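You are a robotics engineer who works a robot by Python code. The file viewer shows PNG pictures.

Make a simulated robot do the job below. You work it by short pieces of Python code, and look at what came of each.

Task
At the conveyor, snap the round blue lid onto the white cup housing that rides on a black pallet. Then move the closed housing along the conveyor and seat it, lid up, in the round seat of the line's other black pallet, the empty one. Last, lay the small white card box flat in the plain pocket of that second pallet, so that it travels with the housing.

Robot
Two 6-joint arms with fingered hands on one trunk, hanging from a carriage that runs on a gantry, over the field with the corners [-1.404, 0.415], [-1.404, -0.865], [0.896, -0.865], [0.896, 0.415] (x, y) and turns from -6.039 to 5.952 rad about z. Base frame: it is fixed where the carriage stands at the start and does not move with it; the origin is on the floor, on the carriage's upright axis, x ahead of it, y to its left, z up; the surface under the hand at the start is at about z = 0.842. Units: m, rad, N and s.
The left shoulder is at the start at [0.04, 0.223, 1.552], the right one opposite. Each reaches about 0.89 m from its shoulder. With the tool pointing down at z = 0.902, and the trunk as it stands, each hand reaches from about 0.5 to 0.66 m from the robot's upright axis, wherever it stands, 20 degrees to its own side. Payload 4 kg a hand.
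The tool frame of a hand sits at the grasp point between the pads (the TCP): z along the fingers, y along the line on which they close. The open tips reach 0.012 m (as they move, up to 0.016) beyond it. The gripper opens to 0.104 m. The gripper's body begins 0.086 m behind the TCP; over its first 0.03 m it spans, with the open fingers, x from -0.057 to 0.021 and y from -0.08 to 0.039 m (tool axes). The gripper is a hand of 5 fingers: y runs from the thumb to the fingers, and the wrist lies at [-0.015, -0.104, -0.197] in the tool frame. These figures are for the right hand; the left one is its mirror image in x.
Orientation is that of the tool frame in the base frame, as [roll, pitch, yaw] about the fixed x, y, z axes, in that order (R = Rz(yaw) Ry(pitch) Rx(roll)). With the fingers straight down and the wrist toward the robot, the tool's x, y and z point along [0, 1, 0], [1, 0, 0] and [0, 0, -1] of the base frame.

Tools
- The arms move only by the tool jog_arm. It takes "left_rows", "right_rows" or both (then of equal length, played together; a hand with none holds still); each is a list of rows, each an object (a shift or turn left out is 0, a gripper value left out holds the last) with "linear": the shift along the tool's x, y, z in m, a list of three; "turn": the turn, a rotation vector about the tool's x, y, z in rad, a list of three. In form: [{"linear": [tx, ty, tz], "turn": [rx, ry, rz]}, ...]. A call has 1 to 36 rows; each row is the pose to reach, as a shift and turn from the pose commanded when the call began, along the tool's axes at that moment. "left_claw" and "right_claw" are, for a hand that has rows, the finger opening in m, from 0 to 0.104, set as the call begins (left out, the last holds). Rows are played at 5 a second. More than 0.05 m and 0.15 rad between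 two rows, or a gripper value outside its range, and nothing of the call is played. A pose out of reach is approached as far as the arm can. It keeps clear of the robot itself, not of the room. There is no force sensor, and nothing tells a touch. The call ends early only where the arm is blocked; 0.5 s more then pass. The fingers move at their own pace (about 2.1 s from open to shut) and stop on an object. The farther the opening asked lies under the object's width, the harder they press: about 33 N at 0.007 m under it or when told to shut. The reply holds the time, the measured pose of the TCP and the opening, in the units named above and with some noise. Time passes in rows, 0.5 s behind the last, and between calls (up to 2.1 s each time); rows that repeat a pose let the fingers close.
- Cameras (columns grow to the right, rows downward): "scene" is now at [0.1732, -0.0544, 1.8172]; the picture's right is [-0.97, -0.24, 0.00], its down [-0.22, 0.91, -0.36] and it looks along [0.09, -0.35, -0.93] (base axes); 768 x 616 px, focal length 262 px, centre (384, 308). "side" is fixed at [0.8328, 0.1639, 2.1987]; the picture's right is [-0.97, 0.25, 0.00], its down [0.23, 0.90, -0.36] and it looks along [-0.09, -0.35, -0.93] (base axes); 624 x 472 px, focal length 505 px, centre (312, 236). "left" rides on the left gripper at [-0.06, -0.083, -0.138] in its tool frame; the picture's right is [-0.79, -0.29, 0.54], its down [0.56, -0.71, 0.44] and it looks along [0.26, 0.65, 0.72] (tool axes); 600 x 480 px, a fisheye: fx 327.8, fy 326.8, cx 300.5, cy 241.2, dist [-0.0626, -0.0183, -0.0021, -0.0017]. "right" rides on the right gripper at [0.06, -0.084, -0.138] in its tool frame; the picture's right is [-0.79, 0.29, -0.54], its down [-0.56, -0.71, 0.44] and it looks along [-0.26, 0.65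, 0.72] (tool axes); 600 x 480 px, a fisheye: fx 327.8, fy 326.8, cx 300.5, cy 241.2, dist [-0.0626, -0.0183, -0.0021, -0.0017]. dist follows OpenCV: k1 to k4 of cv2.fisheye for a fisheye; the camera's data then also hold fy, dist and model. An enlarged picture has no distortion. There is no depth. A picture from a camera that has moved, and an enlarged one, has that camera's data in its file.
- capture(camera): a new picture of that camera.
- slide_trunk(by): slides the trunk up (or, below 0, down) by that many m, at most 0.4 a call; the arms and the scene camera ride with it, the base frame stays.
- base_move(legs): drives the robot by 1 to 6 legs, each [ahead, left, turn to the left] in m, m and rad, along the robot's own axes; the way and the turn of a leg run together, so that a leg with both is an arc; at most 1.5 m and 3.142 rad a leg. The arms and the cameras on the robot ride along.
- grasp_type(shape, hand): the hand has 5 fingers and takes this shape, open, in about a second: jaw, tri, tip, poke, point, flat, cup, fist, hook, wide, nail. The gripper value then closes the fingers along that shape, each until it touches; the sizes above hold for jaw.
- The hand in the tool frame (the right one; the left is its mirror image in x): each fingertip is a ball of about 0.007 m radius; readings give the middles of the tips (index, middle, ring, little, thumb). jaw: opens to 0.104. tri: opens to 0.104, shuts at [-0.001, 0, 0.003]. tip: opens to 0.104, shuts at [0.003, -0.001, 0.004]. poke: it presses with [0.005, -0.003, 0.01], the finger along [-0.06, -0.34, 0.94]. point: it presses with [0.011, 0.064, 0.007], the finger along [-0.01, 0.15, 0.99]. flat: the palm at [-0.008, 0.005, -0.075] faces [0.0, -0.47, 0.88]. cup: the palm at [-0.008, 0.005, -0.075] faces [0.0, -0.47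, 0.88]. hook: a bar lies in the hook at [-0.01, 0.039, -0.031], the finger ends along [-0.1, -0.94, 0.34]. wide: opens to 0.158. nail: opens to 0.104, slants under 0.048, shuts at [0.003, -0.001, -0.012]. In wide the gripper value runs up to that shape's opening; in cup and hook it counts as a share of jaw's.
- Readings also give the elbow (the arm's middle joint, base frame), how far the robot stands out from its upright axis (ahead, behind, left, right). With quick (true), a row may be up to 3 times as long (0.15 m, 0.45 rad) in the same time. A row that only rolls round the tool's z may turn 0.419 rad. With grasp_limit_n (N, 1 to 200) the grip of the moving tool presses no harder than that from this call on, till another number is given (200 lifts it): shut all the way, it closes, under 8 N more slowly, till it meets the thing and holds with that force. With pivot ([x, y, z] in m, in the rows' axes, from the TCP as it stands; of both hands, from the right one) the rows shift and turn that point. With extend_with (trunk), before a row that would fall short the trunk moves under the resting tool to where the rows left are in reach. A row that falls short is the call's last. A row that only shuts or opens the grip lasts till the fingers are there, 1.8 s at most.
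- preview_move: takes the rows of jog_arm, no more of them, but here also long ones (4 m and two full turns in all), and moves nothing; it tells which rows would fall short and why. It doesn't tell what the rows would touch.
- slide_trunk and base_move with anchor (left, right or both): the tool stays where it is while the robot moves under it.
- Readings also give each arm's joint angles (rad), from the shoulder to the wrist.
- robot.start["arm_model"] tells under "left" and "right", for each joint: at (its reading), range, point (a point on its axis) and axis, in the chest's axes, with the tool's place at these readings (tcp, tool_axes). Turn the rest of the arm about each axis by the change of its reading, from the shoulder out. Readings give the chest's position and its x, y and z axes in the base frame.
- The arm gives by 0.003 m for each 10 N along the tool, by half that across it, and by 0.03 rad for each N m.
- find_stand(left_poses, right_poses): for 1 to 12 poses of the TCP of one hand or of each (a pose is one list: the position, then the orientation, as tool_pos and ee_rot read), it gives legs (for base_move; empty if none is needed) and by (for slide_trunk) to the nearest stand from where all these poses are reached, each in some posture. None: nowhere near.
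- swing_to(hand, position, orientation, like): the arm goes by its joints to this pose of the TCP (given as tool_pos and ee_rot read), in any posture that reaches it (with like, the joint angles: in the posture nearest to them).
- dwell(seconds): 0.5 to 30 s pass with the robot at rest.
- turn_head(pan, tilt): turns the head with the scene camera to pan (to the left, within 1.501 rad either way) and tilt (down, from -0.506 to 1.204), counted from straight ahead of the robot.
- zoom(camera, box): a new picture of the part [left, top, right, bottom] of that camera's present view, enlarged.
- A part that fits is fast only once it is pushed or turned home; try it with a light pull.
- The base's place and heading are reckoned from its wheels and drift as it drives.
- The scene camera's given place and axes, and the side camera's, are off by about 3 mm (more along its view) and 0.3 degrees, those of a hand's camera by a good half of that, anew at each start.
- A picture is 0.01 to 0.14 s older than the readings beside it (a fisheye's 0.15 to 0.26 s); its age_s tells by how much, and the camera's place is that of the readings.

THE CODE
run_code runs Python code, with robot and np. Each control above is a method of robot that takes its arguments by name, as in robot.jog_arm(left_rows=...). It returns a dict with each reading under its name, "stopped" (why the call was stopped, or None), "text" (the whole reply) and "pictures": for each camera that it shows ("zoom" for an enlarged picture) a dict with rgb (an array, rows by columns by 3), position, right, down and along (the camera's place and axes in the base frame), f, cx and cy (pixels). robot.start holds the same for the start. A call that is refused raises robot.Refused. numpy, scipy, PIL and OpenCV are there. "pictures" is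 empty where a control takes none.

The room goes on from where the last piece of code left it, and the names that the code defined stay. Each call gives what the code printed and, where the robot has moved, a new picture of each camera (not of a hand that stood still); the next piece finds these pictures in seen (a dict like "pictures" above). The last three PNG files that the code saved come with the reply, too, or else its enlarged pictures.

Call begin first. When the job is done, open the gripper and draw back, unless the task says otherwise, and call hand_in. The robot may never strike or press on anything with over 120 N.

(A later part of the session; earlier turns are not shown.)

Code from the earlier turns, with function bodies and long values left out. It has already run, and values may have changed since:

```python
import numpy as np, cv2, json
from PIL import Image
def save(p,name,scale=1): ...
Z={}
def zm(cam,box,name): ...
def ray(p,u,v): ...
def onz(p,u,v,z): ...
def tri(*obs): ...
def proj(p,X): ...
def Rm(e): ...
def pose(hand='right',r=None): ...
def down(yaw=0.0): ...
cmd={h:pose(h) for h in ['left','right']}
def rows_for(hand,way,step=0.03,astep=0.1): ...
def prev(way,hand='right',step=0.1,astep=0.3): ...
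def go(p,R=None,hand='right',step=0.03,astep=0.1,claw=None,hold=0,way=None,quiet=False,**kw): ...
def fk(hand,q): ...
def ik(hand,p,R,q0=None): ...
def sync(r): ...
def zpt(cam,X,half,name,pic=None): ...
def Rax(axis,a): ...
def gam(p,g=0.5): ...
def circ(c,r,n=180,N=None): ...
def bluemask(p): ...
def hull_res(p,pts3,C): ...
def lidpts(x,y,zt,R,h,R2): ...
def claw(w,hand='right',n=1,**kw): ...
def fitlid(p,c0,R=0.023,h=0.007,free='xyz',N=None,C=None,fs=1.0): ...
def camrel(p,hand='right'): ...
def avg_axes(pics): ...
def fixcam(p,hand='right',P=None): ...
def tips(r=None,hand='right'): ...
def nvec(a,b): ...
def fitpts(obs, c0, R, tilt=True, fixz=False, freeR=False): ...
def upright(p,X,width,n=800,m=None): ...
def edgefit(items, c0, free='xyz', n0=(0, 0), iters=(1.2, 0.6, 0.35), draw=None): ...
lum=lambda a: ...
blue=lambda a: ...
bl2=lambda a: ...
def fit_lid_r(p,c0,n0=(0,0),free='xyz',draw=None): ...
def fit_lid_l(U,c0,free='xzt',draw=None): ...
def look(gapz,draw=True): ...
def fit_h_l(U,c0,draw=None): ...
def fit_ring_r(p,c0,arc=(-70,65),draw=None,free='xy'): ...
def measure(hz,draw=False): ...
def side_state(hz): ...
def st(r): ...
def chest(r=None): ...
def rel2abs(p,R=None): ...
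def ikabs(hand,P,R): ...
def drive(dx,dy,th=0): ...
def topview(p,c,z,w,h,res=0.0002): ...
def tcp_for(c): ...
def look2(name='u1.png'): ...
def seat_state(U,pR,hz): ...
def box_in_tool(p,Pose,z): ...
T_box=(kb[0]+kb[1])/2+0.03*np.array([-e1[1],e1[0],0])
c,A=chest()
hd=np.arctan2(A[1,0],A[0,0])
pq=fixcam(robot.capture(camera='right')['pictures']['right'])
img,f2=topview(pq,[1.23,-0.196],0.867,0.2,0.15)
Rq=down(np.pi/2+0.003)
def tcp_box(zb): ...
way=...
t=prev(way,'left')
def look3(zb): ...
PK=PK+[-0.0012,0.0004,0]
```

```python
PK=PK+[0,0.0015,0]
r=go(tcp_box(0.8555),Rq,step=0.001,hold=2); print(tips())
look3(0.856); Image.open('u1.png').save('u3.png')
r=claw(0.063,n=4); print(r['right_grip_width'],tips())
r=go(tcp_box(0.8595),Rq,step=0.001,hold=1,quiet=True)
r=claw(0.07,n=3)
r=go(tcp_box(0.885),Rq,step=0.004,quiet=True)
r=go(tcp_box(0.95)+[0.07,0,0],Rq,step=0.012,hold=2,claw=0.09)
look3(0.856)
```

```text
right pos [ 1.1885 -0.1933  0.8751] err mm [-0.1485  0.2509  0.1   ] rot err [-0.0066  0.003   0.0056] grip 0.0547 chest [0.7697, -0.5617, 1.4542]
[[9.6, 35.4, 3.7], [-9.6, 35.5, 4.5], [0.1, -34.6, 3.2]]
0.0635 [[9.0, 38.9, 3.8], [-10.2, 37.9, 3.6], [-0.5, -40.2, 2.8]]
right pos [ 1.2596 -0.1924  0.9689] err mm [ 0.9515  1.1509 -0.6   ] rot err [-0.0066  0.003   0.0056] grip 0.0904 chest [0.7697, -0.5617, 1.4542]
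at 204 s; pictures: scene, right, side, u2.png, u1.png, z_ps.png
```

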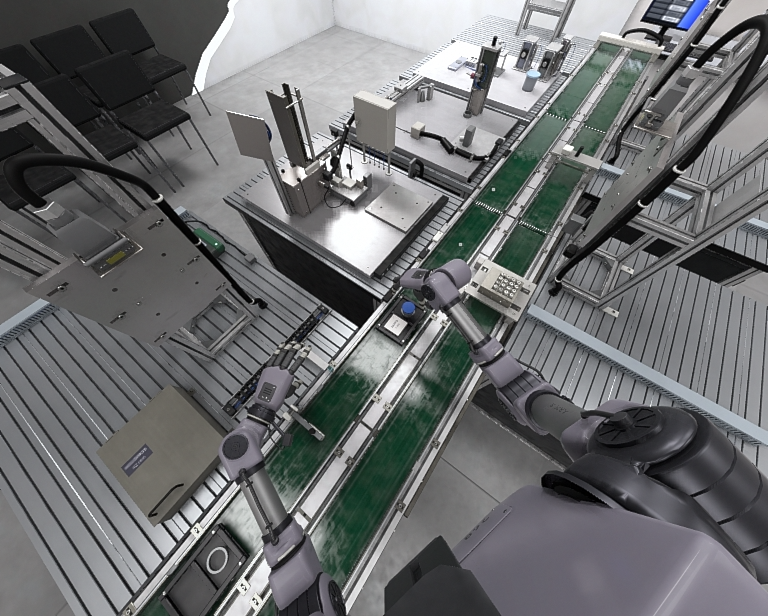

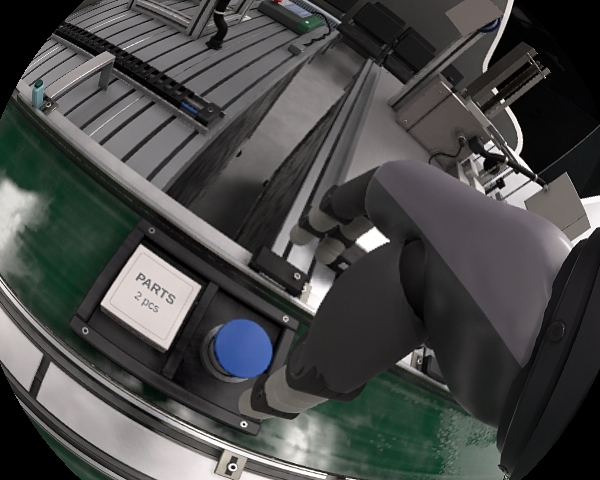

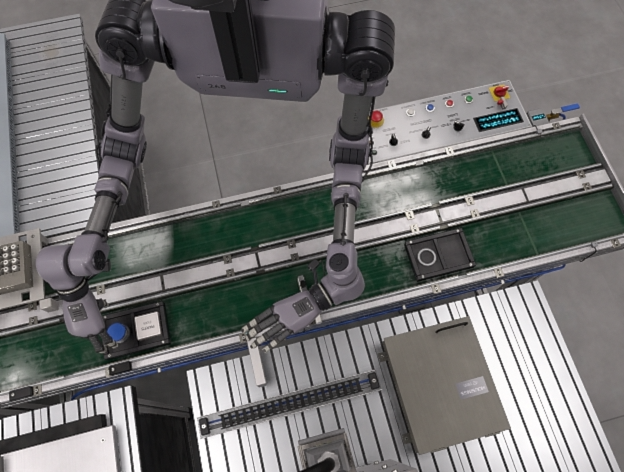

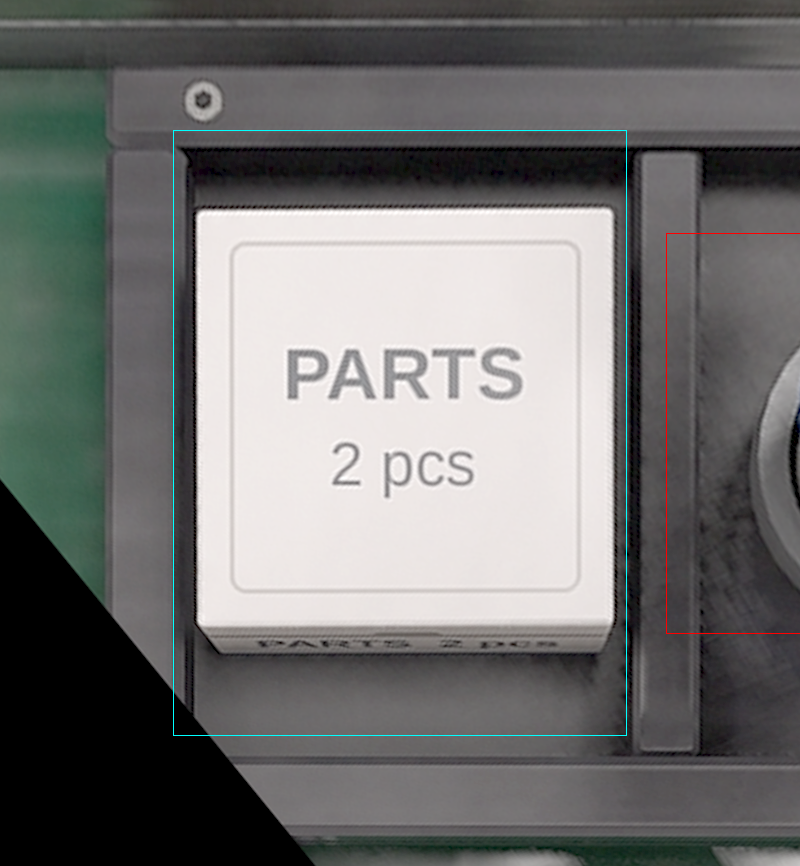

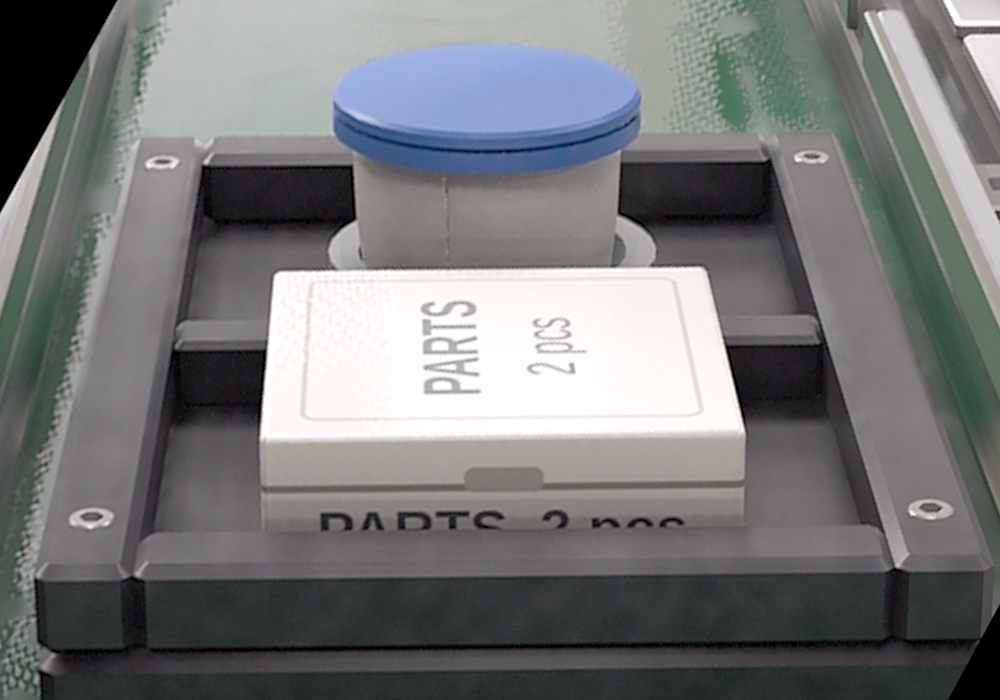

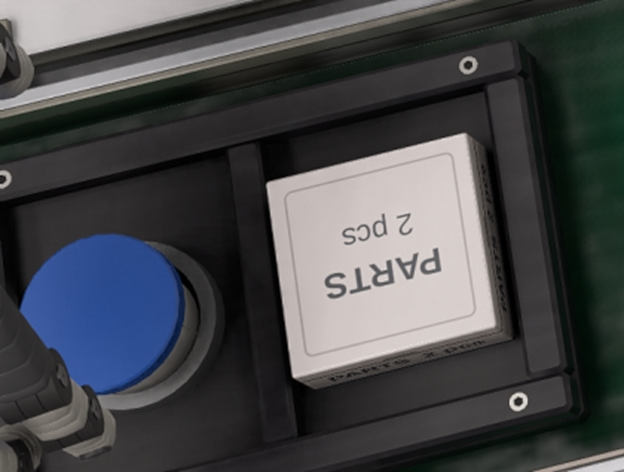

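```python
r=go(*rel2abs((0.42,-0.36,1.10),down()),step=0.02,claw=0.104)
r=go(None,way=[rel2abs((0.45,0.18,1.09),Rax([0,0,1],-0.5)@Rax([0,1,0],-0.4)@down()),rel2abs((0.40,0.26,1.12),down())],hand='left')
r=robot.dwell(seconds=3)
e_=zm('side',[85,290,185,365],'e_end'); h_=zm('side',[390,215,490,290],'h_end')
im=np.vstack([np.hstack([Z['e']['rgb'],e_['rgb']]),np.hstack([Z['h']['rgb'],h_['rgb']])]); save(gam(im,0.8),'cmp.png')
cp=zm('side',[345,75,545,170],'panel')
```

```text
right pos [ 1.2511 -0.2855  1.0992] err mm [ 1.984  0.398 -0.836] rot err [-0.0001  0.0044 -0.0024] grip 0.0949 chest [0.7696, -0.5616, 1.4542]
left pos [ 0.6586 -0.0982  1.1203] err mm [ 0.622 -0.33   0.274] rot err [-0.0055 -0.0045  0.0006] grip 0.1036 chest [0.7697, -0.5615, 1.4542]
at 216 s; pictures: scene, right, left, side, z_h_end.png, cmp.png, z_panel.png
```

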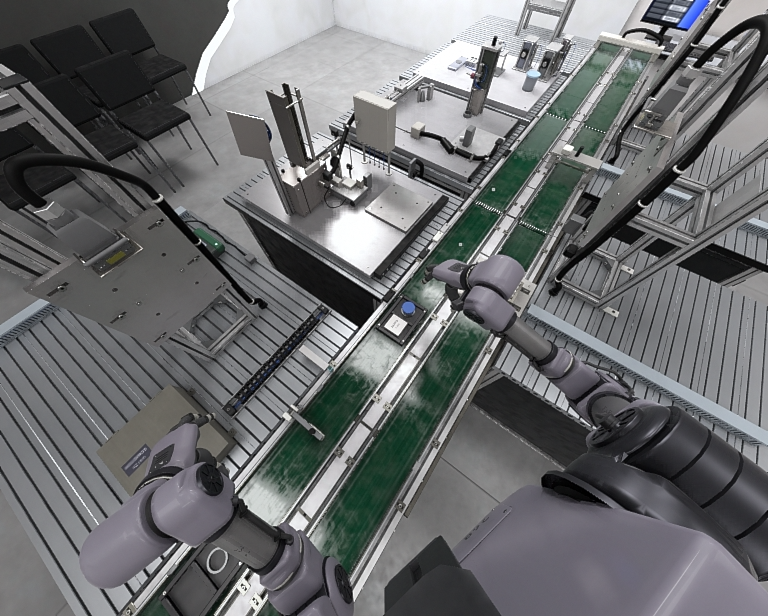

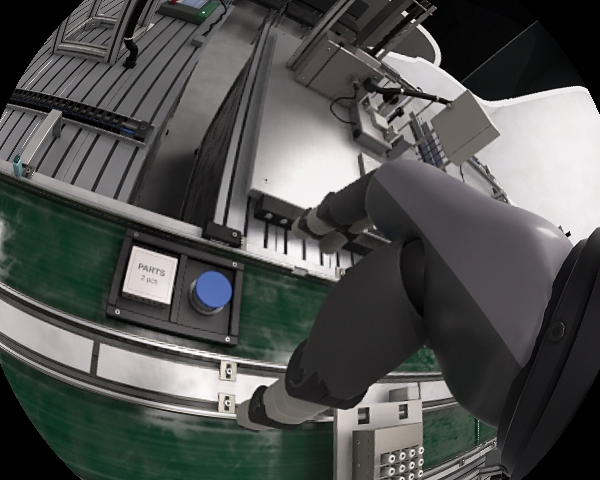

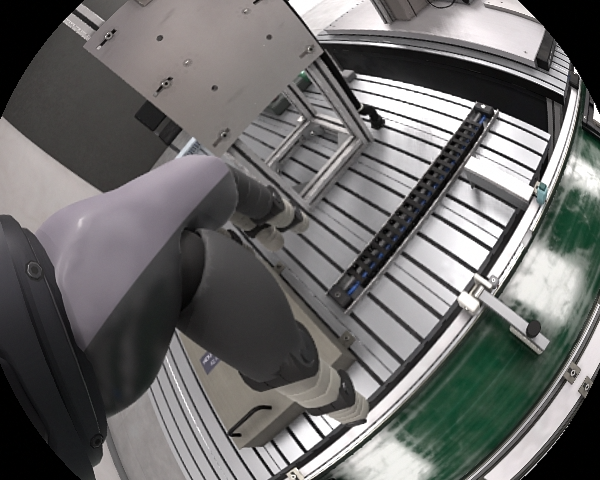

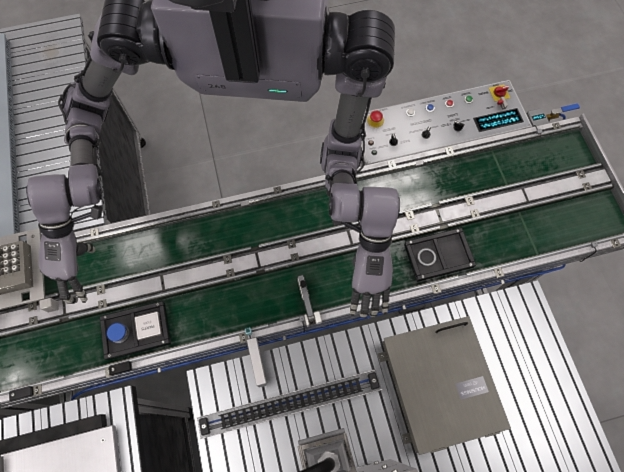

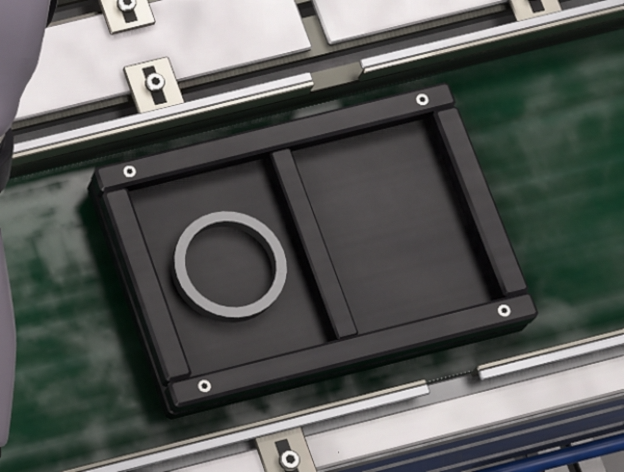

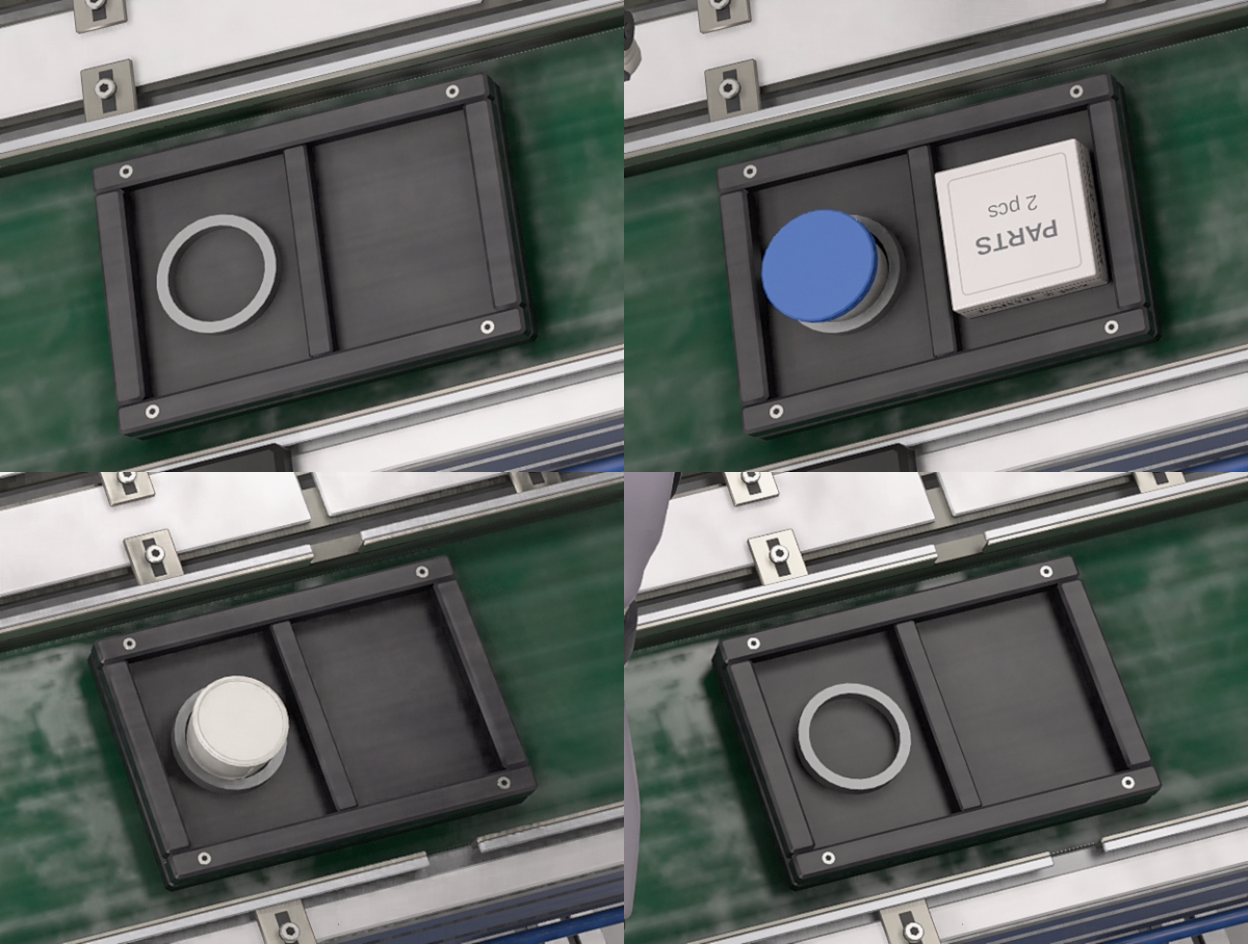

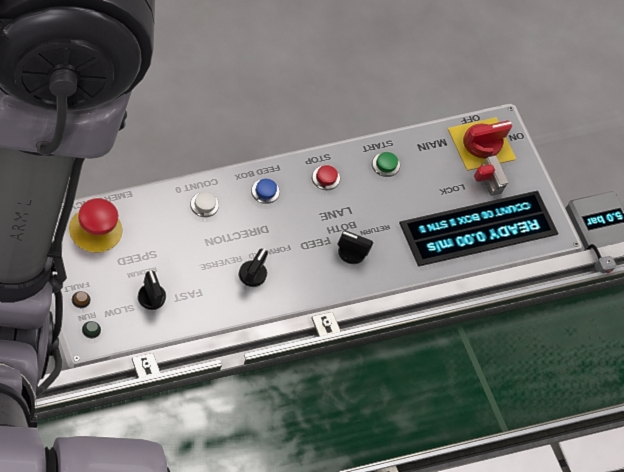

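Request:
hand_in()

```text
Handed in.
```

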